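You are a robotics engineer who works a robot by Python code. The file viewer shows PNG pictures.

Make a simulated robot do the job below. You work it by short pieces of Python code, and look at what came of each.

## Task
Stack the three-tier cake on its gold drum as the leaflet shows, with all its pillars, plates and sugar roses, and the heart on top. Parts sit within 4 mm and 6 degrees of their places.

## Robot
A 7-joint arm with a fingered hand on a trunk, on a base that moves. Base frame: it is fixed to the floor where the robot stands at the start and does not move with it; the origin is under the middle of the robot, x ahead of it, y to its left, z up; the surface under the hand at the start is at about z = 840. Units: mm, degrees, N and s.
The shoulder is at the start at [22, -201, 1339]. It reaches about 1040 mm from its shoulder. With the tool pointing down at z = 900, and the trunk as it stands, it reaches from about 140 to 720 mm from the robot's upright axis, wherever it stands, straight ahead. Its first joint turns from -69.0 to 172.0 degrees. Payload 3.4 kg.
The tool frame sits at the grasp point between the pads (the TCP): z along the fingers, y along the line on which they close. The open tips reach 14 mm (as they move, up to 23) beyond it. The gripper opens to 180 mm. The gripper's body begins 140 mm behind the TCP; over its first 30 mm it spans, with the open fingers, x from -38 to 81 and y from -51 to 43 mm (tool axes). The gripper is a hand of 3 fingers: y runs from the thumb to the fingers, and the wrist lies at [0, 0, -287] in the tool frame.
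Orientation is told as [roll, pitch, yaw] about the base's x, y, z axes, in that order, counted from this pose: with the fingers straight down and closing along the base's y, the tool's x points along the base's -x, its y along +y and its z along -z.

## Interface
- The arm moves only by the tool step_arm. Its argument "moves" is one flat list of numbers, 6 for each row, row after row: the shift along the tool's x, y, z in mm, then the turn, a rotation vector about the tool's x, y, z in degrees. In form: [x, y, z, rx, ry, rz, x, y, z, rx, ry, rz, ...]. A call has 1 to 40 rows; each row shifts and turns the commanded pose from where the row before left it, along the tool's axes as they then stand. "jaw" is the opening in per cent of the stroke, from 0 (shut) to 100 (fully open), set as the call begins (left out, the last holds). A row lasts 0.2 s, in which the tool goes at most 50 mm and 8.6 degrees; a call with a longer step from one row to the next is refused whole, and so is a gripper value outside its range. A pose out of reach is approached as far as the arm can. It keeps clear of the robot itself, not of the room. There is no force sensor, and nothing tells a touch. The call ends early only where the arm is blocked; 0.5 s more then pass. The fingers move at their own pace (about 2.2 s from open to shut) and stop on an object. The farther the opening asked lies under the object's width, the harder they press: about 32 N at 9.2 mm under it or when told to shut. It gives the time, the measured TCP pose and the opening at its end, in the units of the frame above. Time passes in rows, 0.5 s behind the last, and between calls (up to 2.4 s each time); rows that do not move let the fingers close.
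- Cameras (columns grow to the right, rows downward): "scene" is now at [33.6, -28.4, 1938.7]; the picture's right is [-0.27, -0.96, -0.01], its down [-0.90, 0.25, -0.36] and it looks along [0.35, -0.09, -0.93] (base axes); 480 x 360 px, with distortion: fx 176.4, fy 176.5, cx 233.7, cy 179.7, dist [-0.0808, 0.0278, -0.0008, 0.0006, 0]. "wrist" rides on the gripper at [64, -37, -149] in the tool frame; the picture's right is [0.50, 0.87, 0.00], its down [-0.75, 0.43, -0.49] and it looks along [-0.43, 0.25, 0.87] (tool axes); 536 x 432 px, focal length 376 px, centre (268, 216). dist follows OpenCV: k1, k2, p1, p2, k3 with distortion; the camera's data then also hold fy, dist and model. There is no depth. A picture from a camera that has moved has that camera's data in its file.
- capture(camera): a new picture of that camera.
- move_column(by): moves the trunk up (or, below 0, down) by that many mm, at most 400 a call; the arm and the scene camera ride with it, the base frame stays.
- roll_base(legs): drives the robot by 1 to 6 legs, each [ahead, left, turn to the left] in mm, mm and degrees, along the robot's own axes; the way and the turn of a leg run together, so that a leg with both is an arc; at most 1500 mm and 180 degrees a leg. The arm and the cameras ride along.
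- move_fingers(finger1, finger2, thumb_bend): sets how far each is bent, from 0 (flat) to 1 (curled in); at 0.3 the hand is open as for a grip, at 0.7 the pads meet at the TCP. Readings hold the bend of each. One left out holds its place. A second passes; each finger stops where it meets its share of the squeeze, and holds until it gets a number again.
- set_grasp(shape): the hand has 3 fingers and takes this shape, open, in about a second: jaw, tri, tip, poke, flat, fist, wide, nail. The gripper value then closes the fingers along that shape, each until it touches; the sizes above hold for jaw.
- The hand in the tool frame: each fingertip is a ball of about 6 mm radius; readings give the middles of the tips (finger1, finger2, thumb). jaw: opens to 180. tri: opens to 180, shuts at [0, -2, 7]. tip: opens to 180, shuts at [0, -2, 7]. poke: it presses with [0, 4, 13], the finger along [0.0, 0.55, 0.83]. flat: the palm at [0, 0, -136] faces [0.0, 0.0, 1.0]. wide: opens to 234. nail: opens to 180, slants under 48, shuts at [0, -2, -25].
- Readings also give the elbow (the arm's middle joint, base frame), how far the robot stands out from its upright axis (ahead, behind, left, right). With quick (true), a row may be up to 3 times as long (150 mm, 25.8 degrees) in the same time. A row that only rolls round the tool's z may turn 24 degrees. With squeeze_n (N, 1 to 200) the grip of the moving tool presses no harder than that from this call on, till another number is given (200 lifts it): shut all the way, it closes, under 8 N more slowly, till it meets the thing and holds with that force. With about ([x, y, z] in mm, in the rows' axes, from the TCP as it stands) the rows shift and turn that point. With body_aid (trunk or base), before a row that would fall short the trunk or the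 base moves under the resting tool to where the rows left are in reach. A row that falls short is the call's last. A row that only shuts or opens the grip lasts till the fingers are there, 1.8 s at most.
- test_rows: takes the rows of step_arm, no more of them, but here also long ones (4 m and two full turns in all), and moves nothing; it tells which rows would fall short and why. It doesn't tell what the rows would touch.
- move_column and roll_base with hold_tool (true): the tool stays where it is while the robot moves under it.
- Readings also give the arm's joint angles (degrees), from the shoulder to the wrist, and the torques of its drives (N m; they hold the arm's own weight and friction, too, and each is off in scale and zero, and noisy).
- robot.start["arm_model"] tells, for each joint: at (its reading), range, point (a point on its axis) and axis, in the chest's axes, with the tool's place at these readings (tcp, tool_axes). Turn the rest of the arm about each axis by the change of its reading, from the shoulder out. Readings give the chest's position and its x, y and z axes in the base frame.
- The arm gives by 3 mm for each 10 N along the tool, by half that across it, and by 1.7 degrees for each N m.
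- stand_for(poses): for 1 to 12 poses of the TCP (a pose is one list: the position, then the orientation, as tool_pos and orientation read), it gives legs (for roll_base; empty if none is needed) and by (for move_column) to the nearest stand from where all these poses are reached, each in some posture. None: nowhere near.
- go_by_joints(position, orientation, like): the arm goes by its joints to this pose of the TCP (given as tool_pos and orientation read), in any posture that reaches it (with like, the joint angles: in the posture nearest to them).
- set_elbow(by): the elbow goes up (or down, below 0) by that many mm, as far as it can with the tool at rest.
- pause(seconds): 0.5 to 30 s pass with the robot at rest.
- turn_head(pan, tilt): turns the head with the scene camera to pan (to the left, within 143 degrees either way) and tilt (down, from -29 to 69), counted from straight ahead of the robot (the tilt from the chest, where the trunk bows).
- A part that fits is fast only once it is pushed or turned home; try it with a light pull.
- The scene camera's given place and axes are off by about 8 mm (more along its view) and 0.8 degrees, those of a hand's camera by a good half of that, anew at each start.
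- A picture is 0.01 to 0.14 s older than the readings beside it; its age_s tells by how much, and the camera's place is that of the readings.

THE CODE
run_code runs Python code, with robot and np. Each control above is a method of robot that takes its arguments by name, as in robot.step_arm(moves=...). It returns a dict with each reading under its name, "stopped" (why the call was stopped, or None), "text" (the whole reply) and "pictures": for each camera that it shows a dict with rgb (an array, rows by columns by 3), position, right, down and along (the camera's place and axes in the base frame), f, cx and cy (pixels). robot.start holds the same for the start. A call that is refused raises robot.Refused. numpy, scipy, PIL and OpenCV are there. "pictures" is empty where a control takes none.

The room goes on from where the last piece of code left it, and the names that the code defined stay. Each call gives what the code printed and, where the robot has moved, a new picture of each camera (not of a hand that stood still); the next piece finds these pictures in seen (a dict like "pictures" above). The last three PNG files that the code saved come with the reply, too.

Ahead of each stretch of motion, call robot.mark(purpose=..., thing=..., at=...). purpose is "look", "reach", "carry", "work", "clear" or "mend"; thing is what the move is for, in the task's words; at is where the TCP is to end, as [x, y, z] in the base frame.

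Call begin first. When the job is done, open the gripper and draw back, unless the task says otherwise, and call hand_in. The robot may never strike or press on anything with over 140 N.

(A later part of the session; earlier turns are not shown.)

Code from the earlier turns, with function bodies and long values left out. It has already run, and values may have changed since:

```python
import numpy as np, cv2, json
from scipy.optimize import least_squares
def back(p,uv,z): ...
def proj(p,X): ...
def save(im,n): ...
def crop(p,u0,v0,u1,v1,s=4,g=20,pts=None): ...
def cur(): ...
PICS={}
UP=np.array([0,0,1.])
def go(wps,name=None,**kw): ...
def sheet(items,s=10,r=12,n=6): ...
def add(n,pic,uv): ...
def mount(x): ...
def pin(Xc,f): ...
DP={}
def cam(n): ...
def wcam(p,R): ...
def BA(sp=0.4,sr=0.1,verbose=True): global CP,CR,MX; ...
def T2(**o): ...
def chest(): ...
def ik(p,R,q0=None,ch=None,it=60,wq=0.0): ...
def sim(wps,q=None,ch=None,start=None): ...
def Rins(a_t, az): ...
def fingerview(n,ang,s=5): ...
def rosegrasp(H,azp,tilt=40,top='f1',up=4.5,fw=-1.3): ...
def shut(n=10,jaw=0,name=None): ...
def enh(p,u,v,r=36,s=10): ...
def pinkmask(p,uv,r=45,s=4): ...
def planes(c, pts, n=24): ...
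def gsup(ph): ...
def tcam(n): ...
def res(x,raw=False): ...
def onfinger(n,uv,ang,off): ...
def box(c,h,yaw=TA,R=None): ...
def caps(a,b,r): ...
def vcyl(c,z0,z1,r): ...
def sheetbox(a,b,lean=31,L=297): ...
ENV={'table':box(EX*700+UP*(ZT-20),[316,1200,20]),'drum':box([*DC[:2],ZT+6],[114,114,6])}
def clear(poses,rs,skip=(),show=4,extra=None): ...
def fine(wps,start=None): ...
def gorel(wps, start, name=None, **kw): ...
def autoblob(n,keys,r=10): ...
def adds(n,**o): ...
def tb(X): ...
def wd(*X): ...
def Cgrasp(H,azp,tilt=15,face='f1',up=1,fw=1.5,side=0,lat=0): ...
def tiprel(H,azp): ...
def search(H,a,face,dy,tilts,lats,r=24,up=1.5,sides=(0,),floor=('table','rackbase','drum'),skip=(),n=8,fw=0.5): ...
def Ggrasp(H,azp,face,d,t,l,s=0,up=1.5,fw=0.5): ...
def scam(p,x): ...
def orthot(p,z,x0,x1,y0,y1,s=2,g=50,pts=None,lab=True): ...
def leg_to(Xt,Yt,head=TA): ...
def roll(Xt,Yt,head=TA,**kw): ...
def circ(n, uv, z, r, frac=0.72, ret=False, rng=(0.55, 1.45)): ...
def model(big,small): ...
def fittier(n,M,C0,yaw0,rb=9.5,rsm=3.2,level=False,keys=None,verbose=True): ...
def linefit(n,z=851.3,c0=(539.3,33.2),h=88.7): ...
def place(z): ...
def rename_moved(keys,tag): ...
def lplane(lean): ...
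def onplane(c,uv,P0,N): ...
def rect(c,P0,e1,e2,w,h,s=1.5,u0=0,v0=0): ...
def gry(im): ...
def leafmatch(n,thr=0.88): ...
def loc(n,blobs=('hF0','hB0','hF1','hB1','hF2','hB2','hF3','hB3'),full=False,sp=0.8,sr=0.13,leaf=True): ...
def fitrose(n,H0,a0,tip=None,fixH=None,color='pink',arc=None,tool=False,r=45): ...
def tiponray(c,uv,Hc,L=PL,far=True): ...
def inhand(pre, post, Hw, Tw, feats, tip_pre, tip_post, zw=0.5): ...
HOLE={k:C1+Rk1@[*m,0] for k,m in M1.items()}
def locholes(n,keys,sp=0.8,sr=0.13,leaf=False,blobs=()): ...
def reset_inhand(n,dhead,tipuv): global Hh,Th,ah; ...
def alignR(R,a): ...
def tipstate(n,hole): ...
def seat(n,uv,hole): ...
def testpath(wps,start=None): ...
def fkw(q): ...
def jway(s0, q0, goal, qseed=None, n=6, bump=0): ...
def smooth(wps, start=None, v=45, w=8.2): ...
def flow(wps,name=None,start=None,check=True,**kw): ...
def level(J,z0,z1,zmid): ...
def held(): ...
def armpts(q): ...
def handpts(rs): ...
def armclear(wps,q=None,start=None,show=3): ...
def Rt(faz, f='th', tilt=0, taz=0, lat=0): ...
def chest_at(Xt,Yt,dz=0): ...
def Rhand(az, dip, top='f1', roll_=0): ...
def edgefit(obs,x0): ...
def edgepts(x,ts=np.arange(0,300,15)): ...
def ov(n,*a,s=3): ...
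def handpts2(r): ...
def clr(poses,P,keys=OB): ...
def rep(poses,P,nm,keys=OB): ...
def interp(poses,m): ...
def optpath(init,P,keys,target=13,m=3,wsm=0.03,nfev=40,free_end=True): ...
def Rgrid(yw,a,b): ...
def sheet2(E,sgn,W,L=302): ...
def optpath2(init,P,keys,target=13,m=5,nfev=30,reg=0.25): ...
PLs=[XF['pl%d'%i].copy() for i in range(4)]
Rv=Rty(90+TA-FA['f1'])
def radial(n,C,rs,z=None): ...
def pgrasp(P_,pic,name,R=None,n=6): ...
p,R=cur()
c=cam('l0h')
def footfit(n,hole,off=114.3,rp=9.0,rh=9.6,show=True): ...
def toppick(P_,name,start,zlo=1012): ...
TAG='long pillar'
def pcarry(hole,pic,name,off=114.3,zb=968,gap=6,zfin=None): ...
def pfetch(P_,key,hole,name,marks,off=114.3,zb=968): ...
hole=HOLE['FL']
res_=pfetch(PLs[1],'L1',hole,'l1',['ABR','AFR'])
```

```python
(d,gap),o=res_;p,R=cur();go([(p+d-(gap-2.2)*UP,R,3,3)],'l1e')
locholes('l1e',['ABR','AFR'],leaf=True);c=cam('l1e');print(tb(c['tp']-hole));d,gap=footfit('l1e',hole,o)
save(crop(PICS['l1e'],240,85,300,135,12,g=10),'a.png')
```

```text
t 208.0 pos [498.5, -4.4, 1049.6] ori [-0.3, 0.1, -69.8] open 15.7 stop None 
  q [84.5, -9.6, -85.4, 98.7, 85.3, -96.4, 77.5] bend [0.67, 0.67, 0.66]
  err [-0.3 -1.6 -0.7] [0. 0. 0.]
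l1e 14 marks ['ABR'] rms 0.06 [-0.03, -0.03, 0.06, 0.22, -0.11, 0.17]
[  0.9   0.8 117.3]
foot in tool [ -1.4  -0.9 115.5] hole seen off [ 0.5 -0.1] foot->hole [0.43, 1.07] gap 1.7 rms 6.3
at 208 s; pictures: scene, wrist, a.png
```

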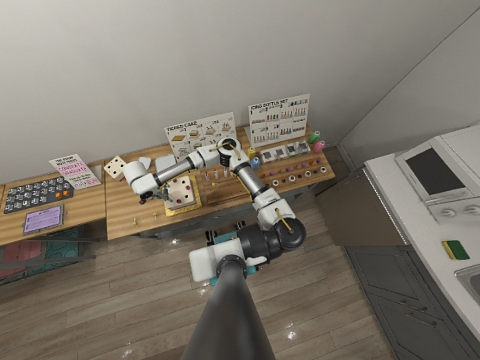

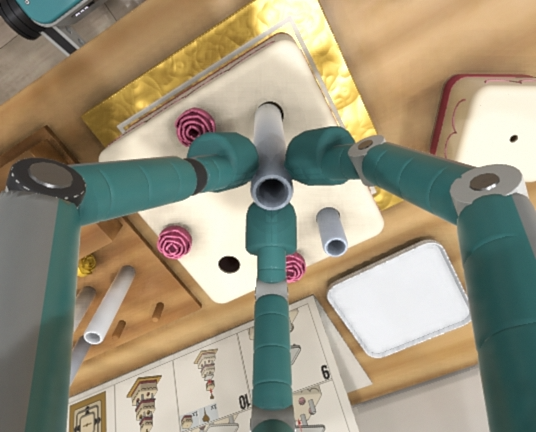

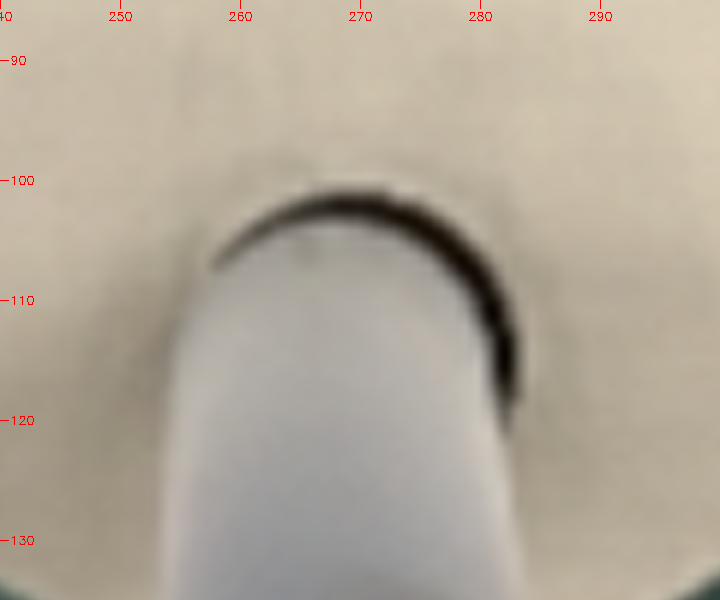

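```python
p,R=cur();go([(p+d,R,3,3)],'l1f')
locholes('l1f',['ABR','AFR'],leaf=True);c=cam('l1f');print(tb(c['tp']-hole));d,gap=footfit('l1f',hole,o)
save(crop(PICS['l1f'],240,85,300,135,12,g=10),'a.png')
```

```text
t 208.6 pos [498.7, -4.3, 1050.6] ori [-0.3, 0.1, -69.8] open 15.7 stop None 
  q [84.4, -9.7, -85.4, 98.6, 85.3, -96.4, 77.5] bend [0.67, 0.67, 0.66]
  err [-0.2 -1.   1. ] [0. 0. 0.]
l1f 15 marks ['ABR'] rms 0.07 [0.02, 0.03, 0.1, 0.01, 0.43, -0.39]
[  0.8   1.4 117.7]
foot in tool [ -1.5  -0.9 115.5] hole seen off [ 0.5 -0. ] foot->hole [0.54, 0.45] gap 2.2 rms 5.3
at 209 s; pictures: scene, wrist, a.png
```

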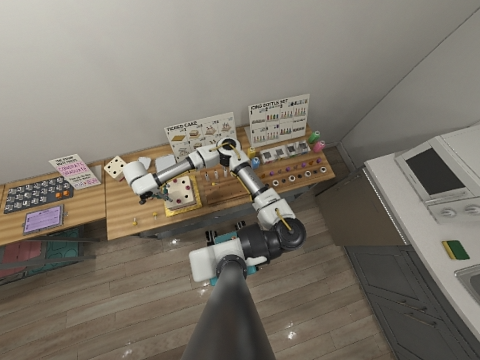

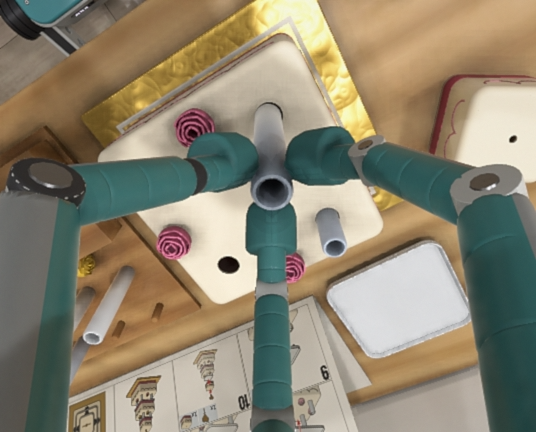

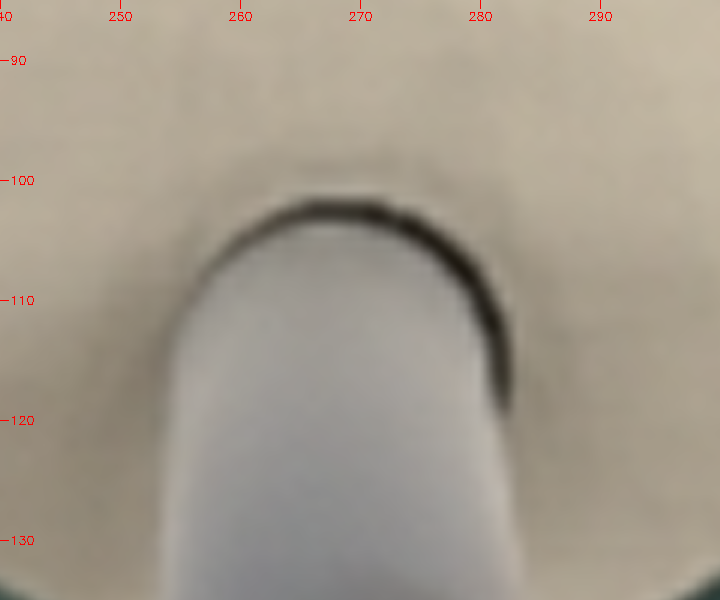

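```python
p,R=cur();go([(p+d-1*UP,R,3,3),(p+d-11*UP,R,2.5,3)],'l1g')
save(np.hstack([crop(PICS[n],230,80,320,220,7,g=10) for n in('l1f','l1g')]),'a.png')
```

```text
t 209.9 pos [498.8, -3.5, 1040.2] ori [-0.3, 0.1, -69.8] open 15.6 stop None 
  q [83.7, -9.8, -86.4, 98.4, 84.4, -95.7, 77.3] bend [0.67, 0.67, 0.66]
  err [-0.4  0.4  0.6] [0. 0. 0.]
at 210 s; pictures: scene, wrist, a.png
```

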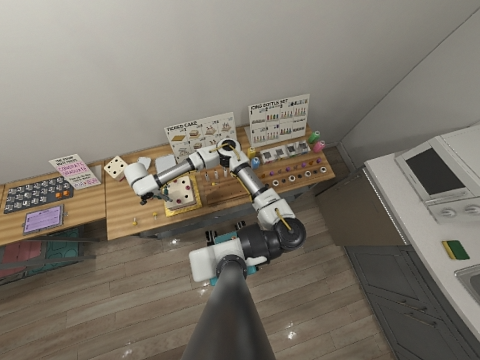

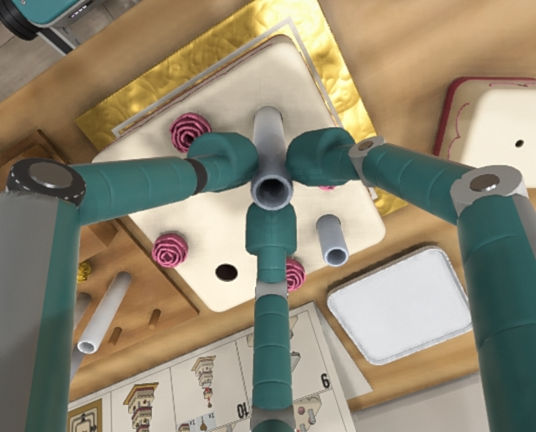

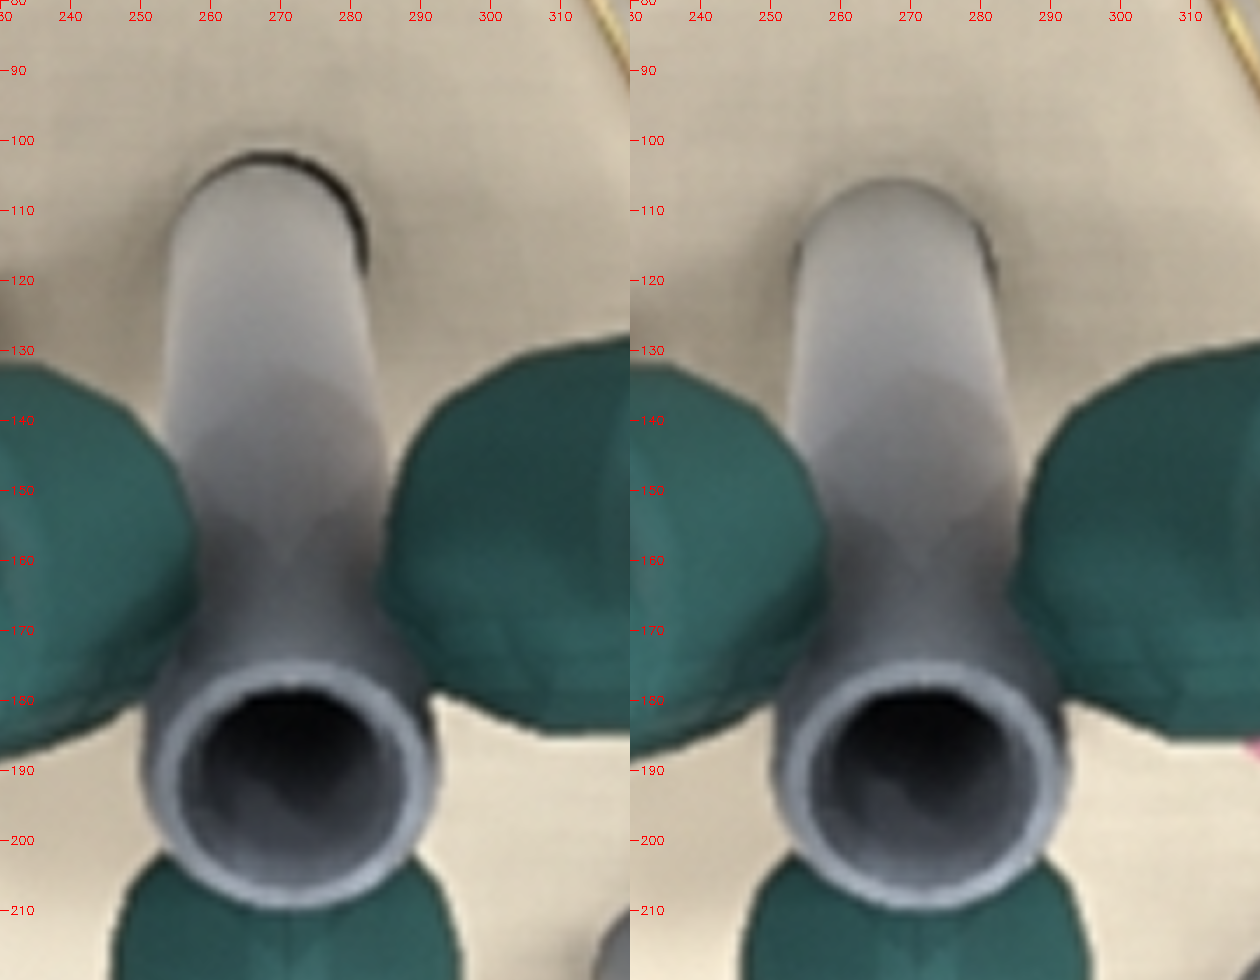

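```python
def phome(hole,pic,name,o,topuv,marks,depth=79.5,L=120.6):
    locholes(pic,marks,leaf=True);c=cam(pic);ct=tcam(pic);tt=back(ct,np.array(topuv,float),o-L);tt[2]=0
    g=hole+(o-depth)*UP-Rv@tt+np.array([0.4,0,0]);print('top in tool',tt,'move',g-c['tp'])
    flow([(g+12*UP,Rv,16,3),(g,Rv,6,3)],name+'h',start=pic)
    locholes(name+'h',marks,leaf=True);c=cam(name+'h');print('  depth %.1f'%(o-(c['tp']-hole)[2]),'lateral',(c['tp']-g)[:2])
    p,R=cur();robot.mark(purpose='clear',thing=TAG,at=(p+40*UP).round(1).tolist())
    go([(p,R,1,1),(p+0.5*UP,R,1,1),(p+2*UP,R,2,1),(p+40*UP,R,14,3)],name+'i',jaw=13);locholes(name+'i',marks,leaf=True);c=cam(name+'i')
    save(np.hstack([crop(PICS[pic],230,110,320,220,6,g=10),crop(PICS[name+'h'],230,110,320,220,6,g=10),crop(PICS[name+'i'],230,110,320,220,6,g=10,pts=[proj(c,hole+z*UP) for z in(0,30,40,50)])]),'b.png')
phome(hole,'l1g','l1',o,(271.7,192),['ABR','AFR'])
ENV['pFL']=vcyl(HOLE['FL'],932,975,9)
toppick(PLs[2],'l2','l1i')
```

```text
l1g 13 marks ['ABR'] rms 0.07 [0.02, 0.01, 0.1, 0.15, 0.31, -0.3]
top in tool [ 0.3 -0.2  0. ] move [ -0.5  -2.1 -71.4]
t 211.5 pos [498.2, -4.6, 969.3] ori [0.0, -0.2, -69.6] open 15.6 stop None 
  q [78.8, -9.4, -93.2, 97.3, 78.4, -90.4, 76.7] bend [0.67, 0.67, 0.66]
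  rows 6 err [-0.2  0.7  0.8] [-0.2 -0.1  0.1] elbow [439.1, -368.2, 1263.9]
l1h 4 marks ['ABR', 'AFR'] rms 0.12 [0.01, 0.07, -0.03, 0.26, -0.65, 0.13]
  depth 78.6 lateral [0.  0.1]
t 214.1 pos [497.0, -4.4, 1009.3] ori [0.0, -0.2, -69.6] open 31.2 stop None 
  q [81.4, -9.5, -89.5, 98.5, 81.4, -93.5, 77.4] bend [0.63, 0.64, 0.63]
  err [-1.2  0.2  0. ] [ 0. -0.  0.]
l1i 8 marks ['ABR', 'AFR'] rms 0.07 [0.04, 0.01, -0.03, 0.45, 0.25, -0.28]
  clear [(22.6, 'pFL', 'f1ball', 0), (31.3, 'L2', 'f2ball', 50), (44.9, 'rF', 'thball', 2)] of 51
t 217.4 pos [587.9, -385.3, 1009.4] ori [0.1, -0.2, -69.6] open 31.2 stop None 
  q [81.9, 37.4, -86.4, 112.4, 82.9, -91.4, 44.3] bend [0.63, 0.64, 0.63]
  rows 10 err [-0.2 -0.5  0. ] [-0.2 -0.2  0.1] elbow [342.8, -655.0, 1296.4]
l2a 13 marks [] rms 0.36 [0.05, -0.02, 0.05, -0.11, 0.1, -0.09]
at 217 s; pictures: scene, wrist, b.png, a.png
```

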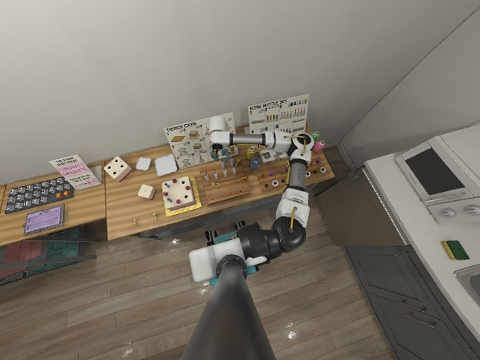

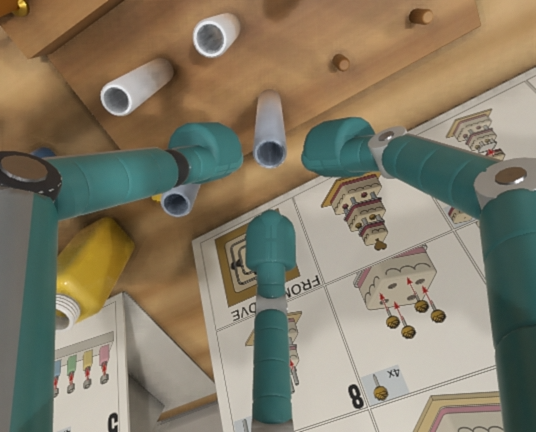

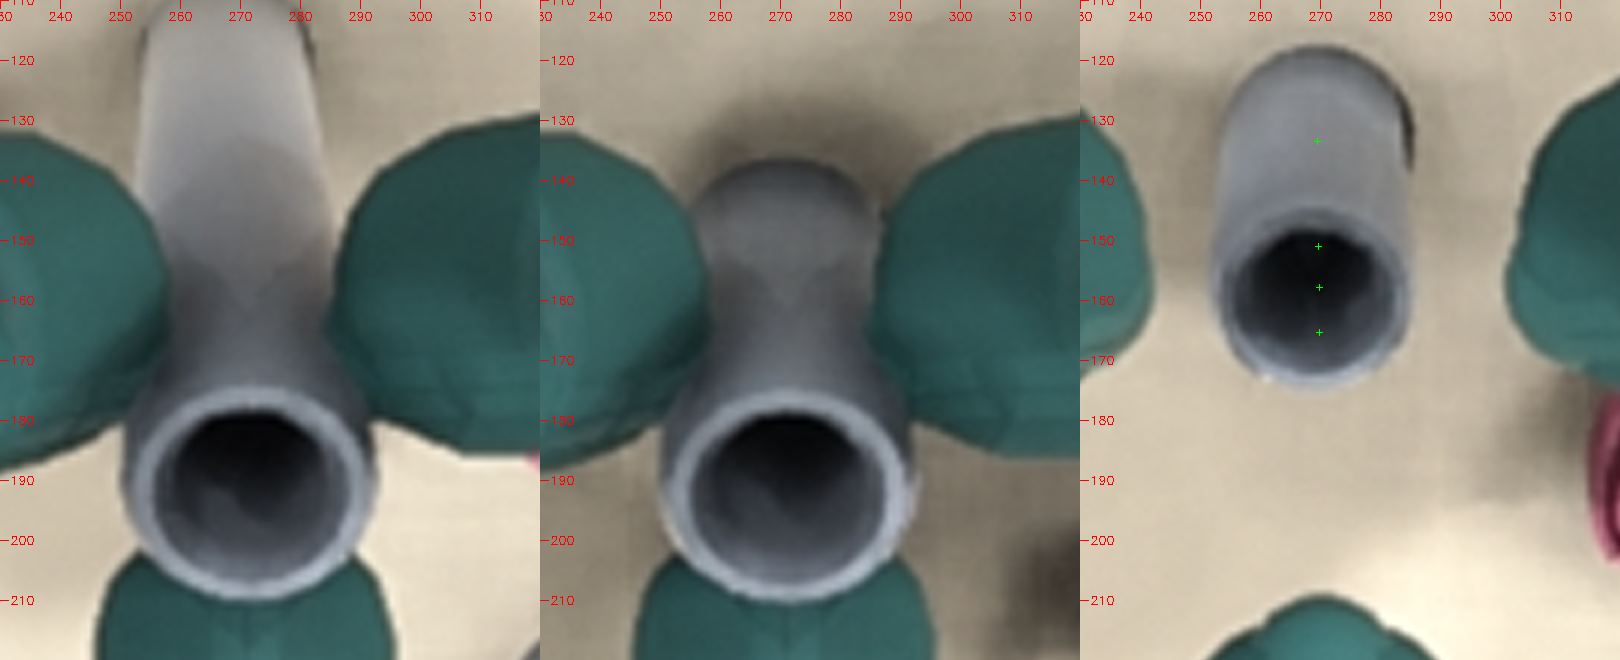

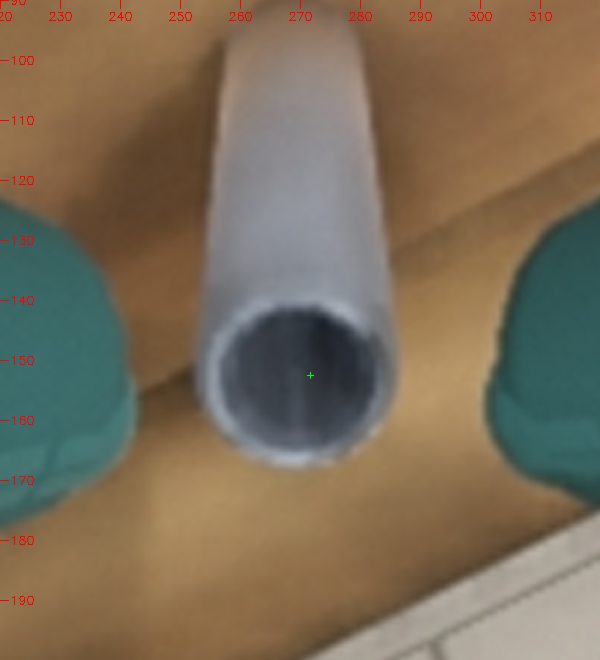

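```python
PLs[2]=back(cam('l2a'),np.array([269.6,153.0]),967.4)
hole=HOLE['BR'];res_=pfetch(PLs[2],'L2',hole,'l2',['AFR'])
```

```text
t 218.7 pos [587.9, -385.9, 962.2] ori [0.0, -0.2, -69.6] open 31.2 stop None 
  q [77.8, 37.2, -88.6, 111.0, 78.2, -88.1, 43.6] bend [0.63, 0.64, 0.63]
  rows 4 err [ 0.2 -0.1 -0.2] [-0.2 -0.1  0.1] elbow [339.6, -651.4, 1271.7]
l2b 11 marks [] rms 0.38 [0.13, -0.02, -0.0, -0.08, 0.11, 0.27]
  tcp off [0.2 0.1 0.1]
t 220.2 pos [588.3, -385.8, 961.8] ori [0.0, -0.2, -69.6] open 16.1 stop None 
  q [77.7, 37.1, -88.6, 111.0, 78.1, -88.1, 43.6] bend [0.67, 0.67, 0.66]
  tips [[10.9, 6.2, 6.9], [-10.6, 7.0, 6.6], [-0.2, -14.9, 6.4]]
  clear [(6.5, 'tier1', 'held', 49), (28.3, 'rackbase', 'held', 0), (28.6, 'rB', 'held', 49), (28.6, 'rR', 'held', 49)] of 50
t 223.2 pos [575.7, -113.5, 1055.2] ori [-0.2, 0.1, -69.7] open 15.7 stop None 
  q [86.8, 3.6, -85.8, 98.8, 87.3, -94.4, 64.7] bend [0.67, 0.68, 0.66]
  rows 13 err [ 1.  -0.7  1.5] [0.  0.2 0. ] elbow [445.6, -456.0, 1316.7]
l2d 32 marks [] rms 0.18 [0.17, 0.03, 0.04, -0.24, 0.65, 0.41]
[  0.8   0.1 123.1]
foot in tool [ -1.8   0.2 115.2] hole seen off [ 0.1 -0.5] foot->hole [-1.01, 0.76] gap 7.9 rms 10.6
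at 223 s; pictures: scene, wrist, a.png
```

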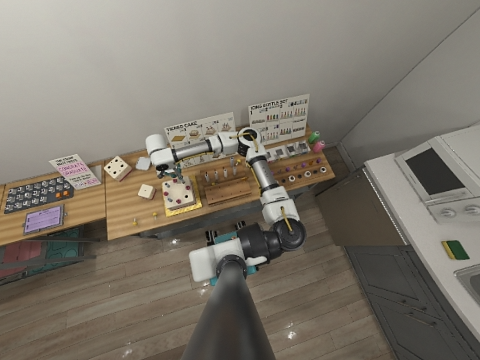

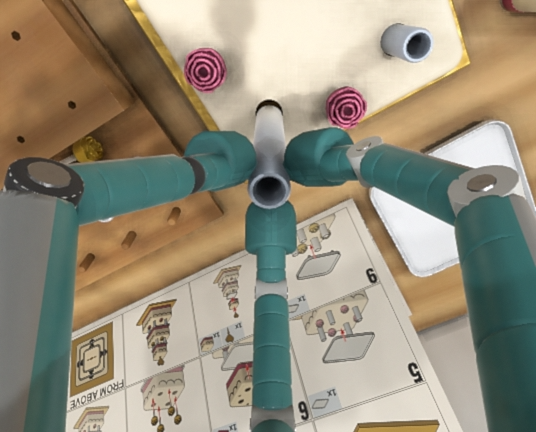

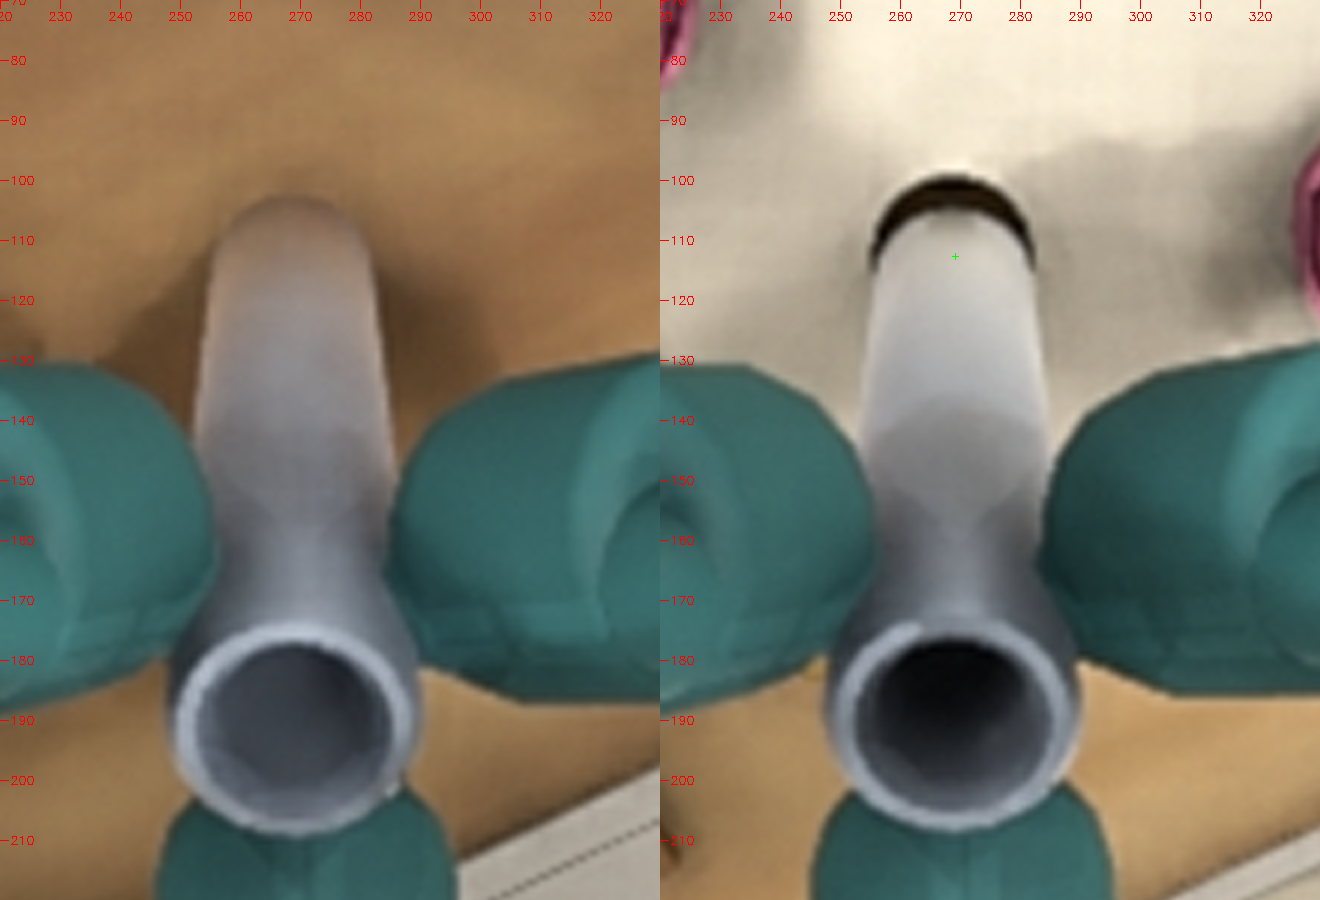

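```python
(d,gap),o=res_
def pnudge(name,marks,d,dz):
    p,R=cur();go([(p+d-dz*UP,R,3,3)],name)
    locholes(name,marks,leaf=True);c=cam(name);print(tb(c['tp']-hole));r=footfit(name,hole,o)
    save(crop(PICS[name],240,85,300,135,10,g=10),'a.png');return r
d,gap=pnudge('l2e',['AFR'],d*1.2,gap-2.2)
```

```text
t 224.2 pos [575.3, -112.2, 1050.2] ori [-0.2, 0.2, -69.7] open 17.1 stop None 
  q [87.1, 3.5, -86.9, 98.8, 87.4, -93.3, 64.8] bend [0.67, 0.68, 0.66]
  err [0.8 0.4 0.7] [ 0.1  0.  -0. ]
l2e 29 marks [] rms 0.17 [0.16, 0.03, 0.05, -0.23, 0.71, 0.09]
[  0.2   1.4 117.8]
foot in tool [ -3.1  -1.1 115.2] hole seen off [ 0.1 -0.5] foot->hole [0.21, 0.94] gap 2.6 rms 9.1
at 224 s; pictures: scene, wrist, a.png
```

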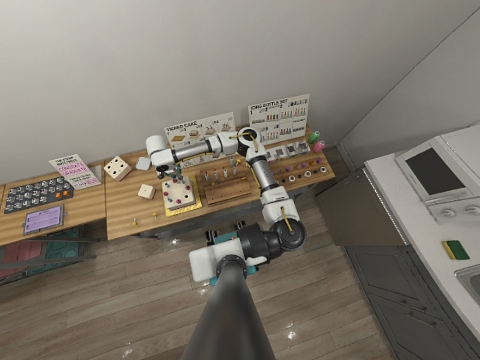

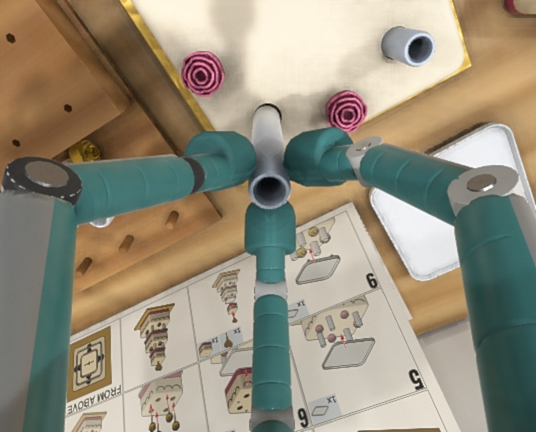

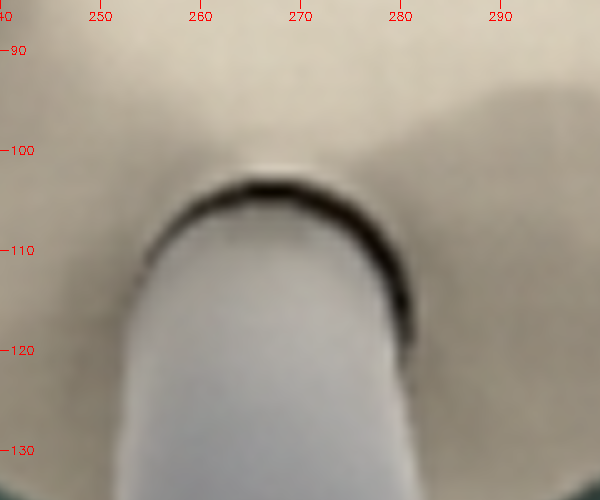

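```python
def penter(name,prev,d):
    p,R=cur();go([(p+d*1.1-0.8*UP,R,3,3),(p+d*1.1-11*UP,R,2.2,3)],name)
    save(np.hstack([crop(PICS[n],230,80,320,220,6,g=10) for n in(prev,name)]),'a.png')
penter('l2g','l2e',d)
```

```text
t 225.8 pos [575.4, -109.5, 1038.0] ori [-0.2, 0.2, -69.7] open 16.8 stop None 
  q [86.2, 3.3, -87.7, 98.6, 86.4, -92.6, 64.8] bend [0.67, 0.68, 0.66]
  err [-0.1  1.7 -1.2] [-0. -0.  0.]
at 226 s; pictures: scene, wrist, a.png
```

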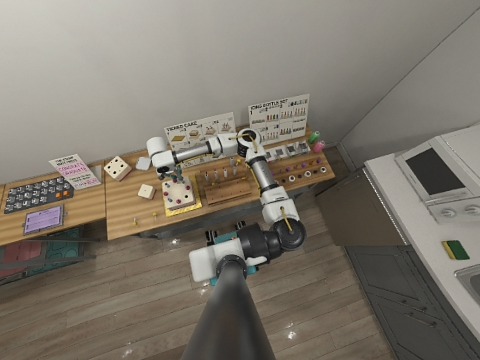

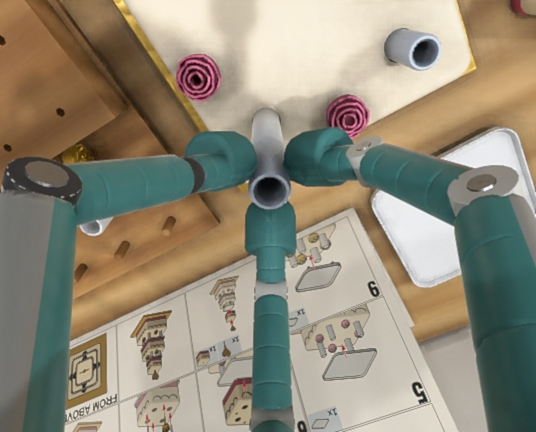

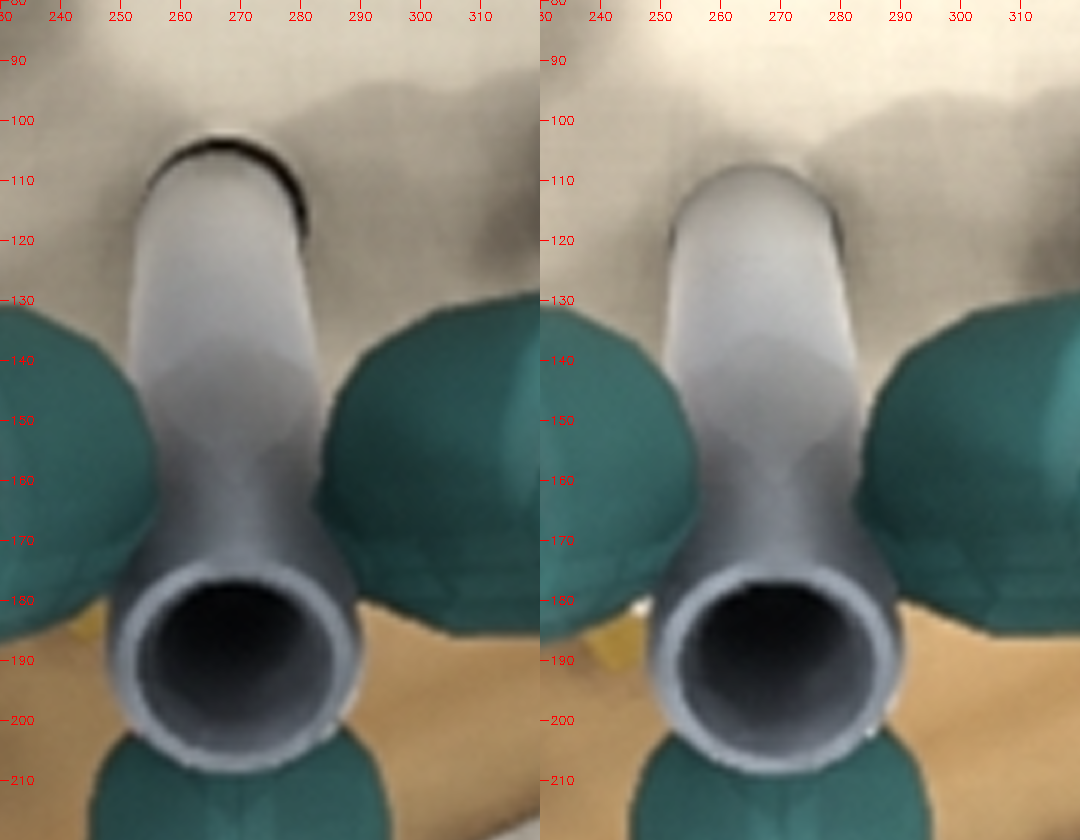

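```python
phome(hole,'l2g','l2',o,(269.3,191),['AFR'],depth=79)
ENV['pBR']=vcyl(HOLE['BR'],932,975,9)
toppick(PLs[3],'l3','l2i')
```

```text
l2g 30 marks [] rms 0.19 [0.08, -0.03, 0.02, -0.1, -0.61, 0.84]
top in tool [ 0.4 -1.4  0. ] move [  1.2  -2.5 -70.2]
t 227.4 pos [576.9, -112.5, 968.6] ori [0.0, 0.0, -70.1] open 16.9 stop None 
  q [80.7, 3.4, -92.4, 97.2, 80.0, -88.3, 64.2] bend [0.68, 0.68, 0.66]
  rows 6 err [ 0.4  0.2 -0.1] [ 0.   0.  -0.4] elbow [442.3, -454.9, 1270.5]
l2h 18 marks [] rms 0.06 [0.03, -0.03, -0.02, 0.37, -0.71, 0.06]
  depth 79.0 lateral [ 0.8 -0.6]
t 230.0 pos [577.5, -112.2, 1007.7] ori [0.1, 0.0, -70.2] open 29.2 stop None 
  q [84.0, 3.6, -90.0, 98.5, 83.5, -90.6, 65.0] bend [0.63, 0.63, 0.64]
  err [ 0.6  0.3 -0.9] [ 0.  -0.1 -0.1]
l2i 26 marks [] rms 0.15 [0.02, 0.02, 0.01, -1.02, -0.31, 0.2]
  clear [(21.8, 'pBR', 'f1ball', 0), (31.4, 'L3', 'f2ball', 43), (46.7, 'rR', 'thball', 0)] of 44
t 232.3 pos [579.3, -444.7, 1010.5] ori [0.1, 0.2, -69.7] open 29.2 stop None 
  q [82.9, 44.9, -87.6, 113.8, 84.0, -89.5, 38.4] bend [0.63, 0.63, 0.64]
  rows 9 err [ 1.6 -0.2  1.1] [ 0.2 -0.  -0. ] elbow [309.7, -692.3, 1305.6]
l3a 12 marks [] rms 0.24 [0.07, 0.0, -0.01, 0.1, 0.28, -0.54]
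at 232 s; pictures: scene, wrist, b.png, a.png
```

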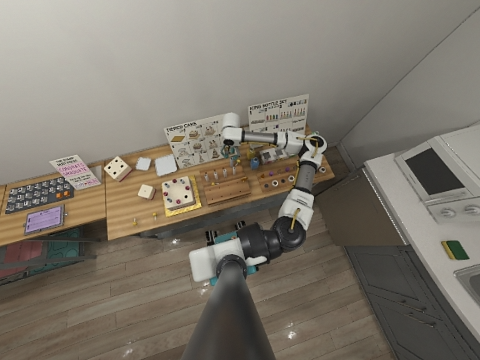

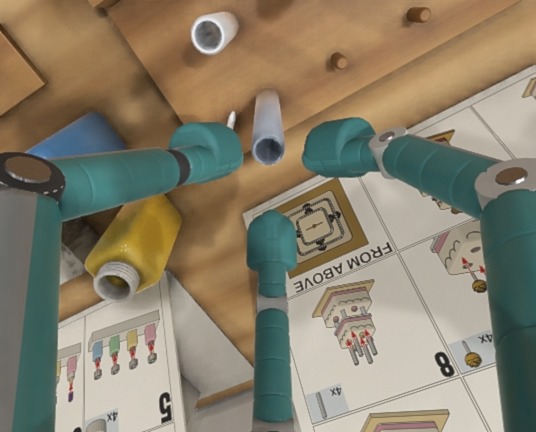

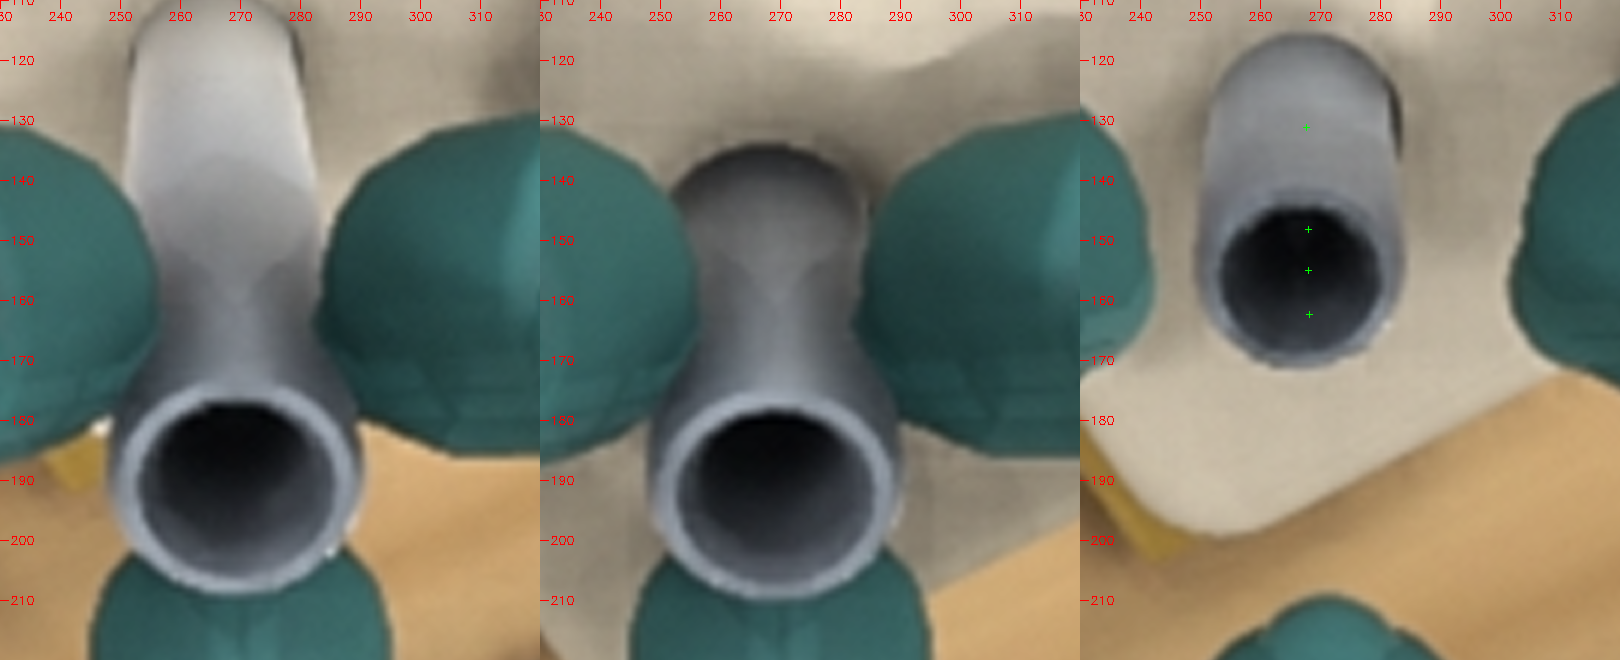

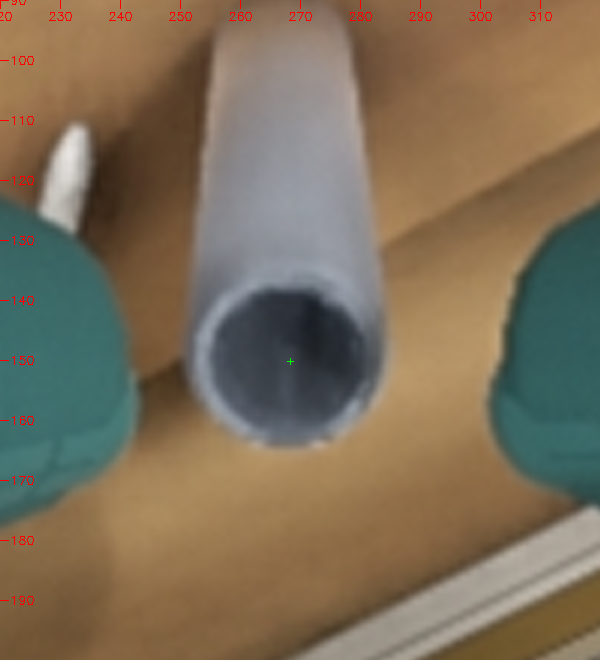

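```python
hole=HOLE['FR'];res_=pfetch(PLs[3],'L3',hole,'l3',[])
```

```text
t 233.7 pos [577.7, -444.6, 962.4] ori [0.0, -0.5, -69.6] open 29.2 stop None 
  q [80.1, 44.5, -91.3, 113.1, 79.3, -85.6, 38.8] bend [0.63, 0.63, 0.64]
  rows 4 err [-0.  -0.1  0. ] [-0.5 -0.2  0.1] elbow [306.6, -690.2, 1286.0]
l3b 10 marks [] rms 0.09 [-0.01, 0.03, -0.03, -0.66, -0.71, -0.32]
  tcp off [-0.5 -0.9 -0.3]
t 235.2 pos [577.7, -444.9, 962.2] ori [0.1, -0.5, -69.8] open 13.6 stop None 
  q [80.1, 44.5, -91.3, 113.1, 79.3, -85.6, 38.8] bend [0.67, 0.68, 0.67]
  tips [[12.2, 7.2, 6.9], [-9.2, 6.2, 7.0], [-0.1, -13.2, 6.4]]
  clear [(6.5, 'tier1', 'held', 60), (21.0, 'S1', 'held', 27), (24.6, 'S0', 'held', 34), (25.5, 'rR', 'held', 51)] of 61
t 238.7 pos [480.6, -98.3, 1056.3] ori [-0.1, 0.2, -69.3] open 15.2 stop None 
  q [89.4, 4.9, -88.0, 115.2, 89.9, -92.1, 79.5] bend [0.67, 0.68, 0.66]
  rows 15 err [-1.7 -0.9  3. ] [0.2 0.2 0.4] elbow [443.3, -465.2, 1329.9]
l3d 25 marks [] rms 0.12 [0.06, -0.05, -0.02, 0.05, -0.7, 0.01]
[ -1.4  -1.8 123.8]
foot in tool [ -0.1   0.3 114.8] hole seen off [-0.1 -0.3] foot->hole [1.6, 0.79] gap 9.0 rms 8.1
at 239 s; pictures: scene, wrist, a.png
```

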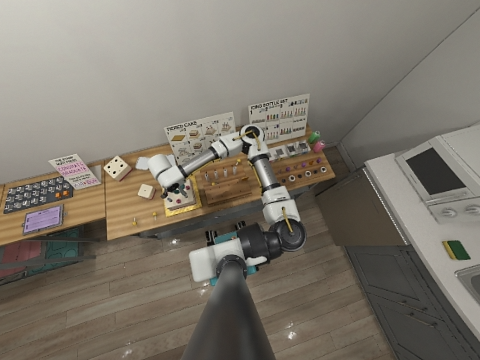

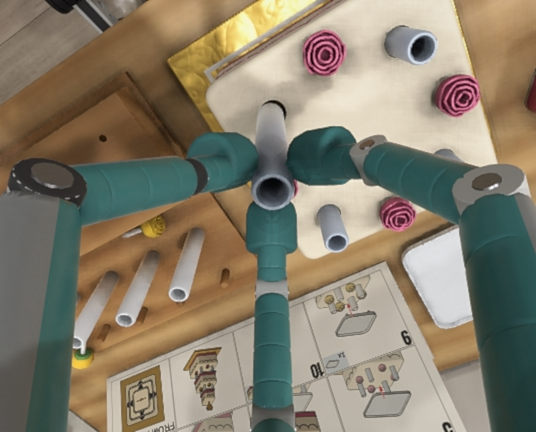

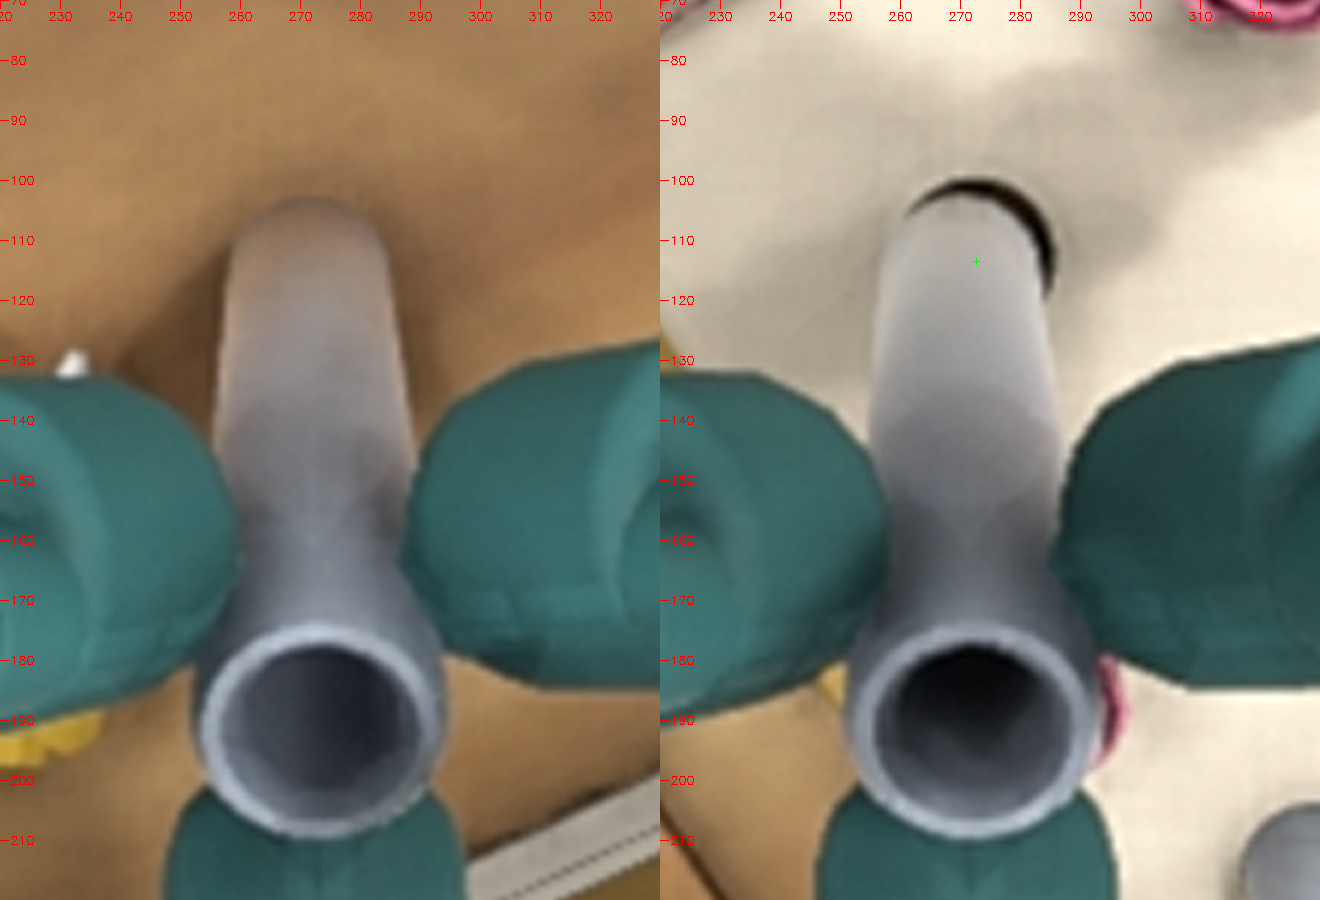

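```python
(d,gap),o=res_
d,gap=pnudge('l3e',[],d*1.15,gap-2.2)
```

```text
t 239.9 pos [483.8, -97.6, 1048.3] ori [0.0, 0.3, -69.3] open 15.2 stop None 
  q [88.8, 4.7, -88.7, 114.6, 89.1, -91.6, 79.1] bend [0.67, 0.68, 0.66]
  err [ 1.4 -0.2 -1.2] [ 0.1 -0.1 -0. ]
l3e 22 marks [] rms 0.14 [-0.02, 0.0, 0.01, -0.44, 0.05, 0.28]
[  1.    0.1 116.1]
foot in tool [ -0.3  -0.1 114.8] hole seen off [ 0.2 -0.1] foot->hole [-0.68, -0.26] gap 1.3 rms 6.8
at 240 s; pictures: scene, wrist, a.png
```

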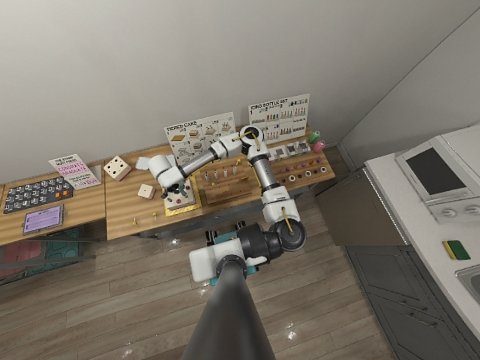

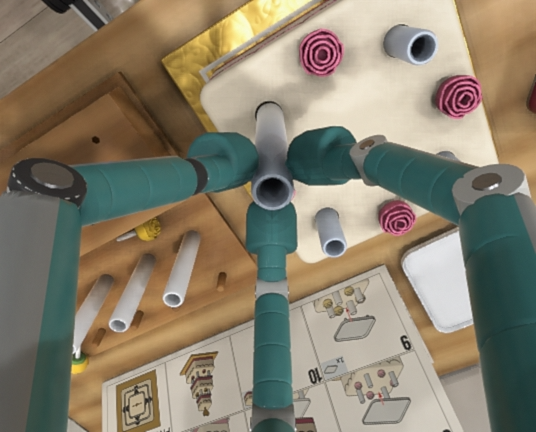

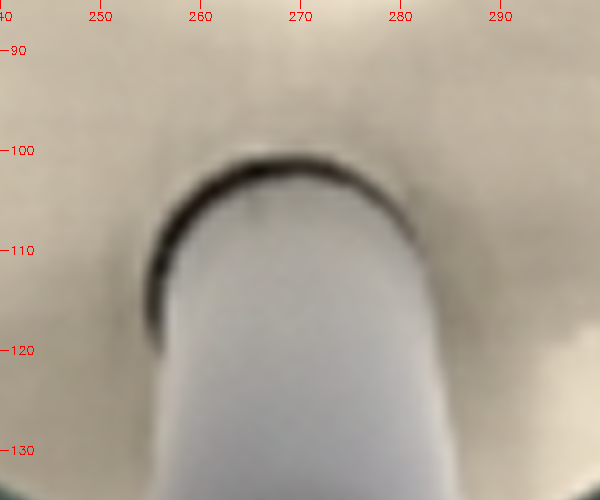

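```python
penter('l3g','l3e',d)
```

```text
t 241.6 pos [483.3, -98.0, 1038.5] ori [0.0, 0.3, -69.3] open 15.3 stop None 
  q [87.9, 4.8, -89.6, 114.7, 87.9, -91.0, 79.2] bend [0.67, 0.68, 0.66]
  err [ 0.2 -0.1  1.2] [-0. -0.  0.]
at 242 s; pictures: scene, wrist, a.png
```

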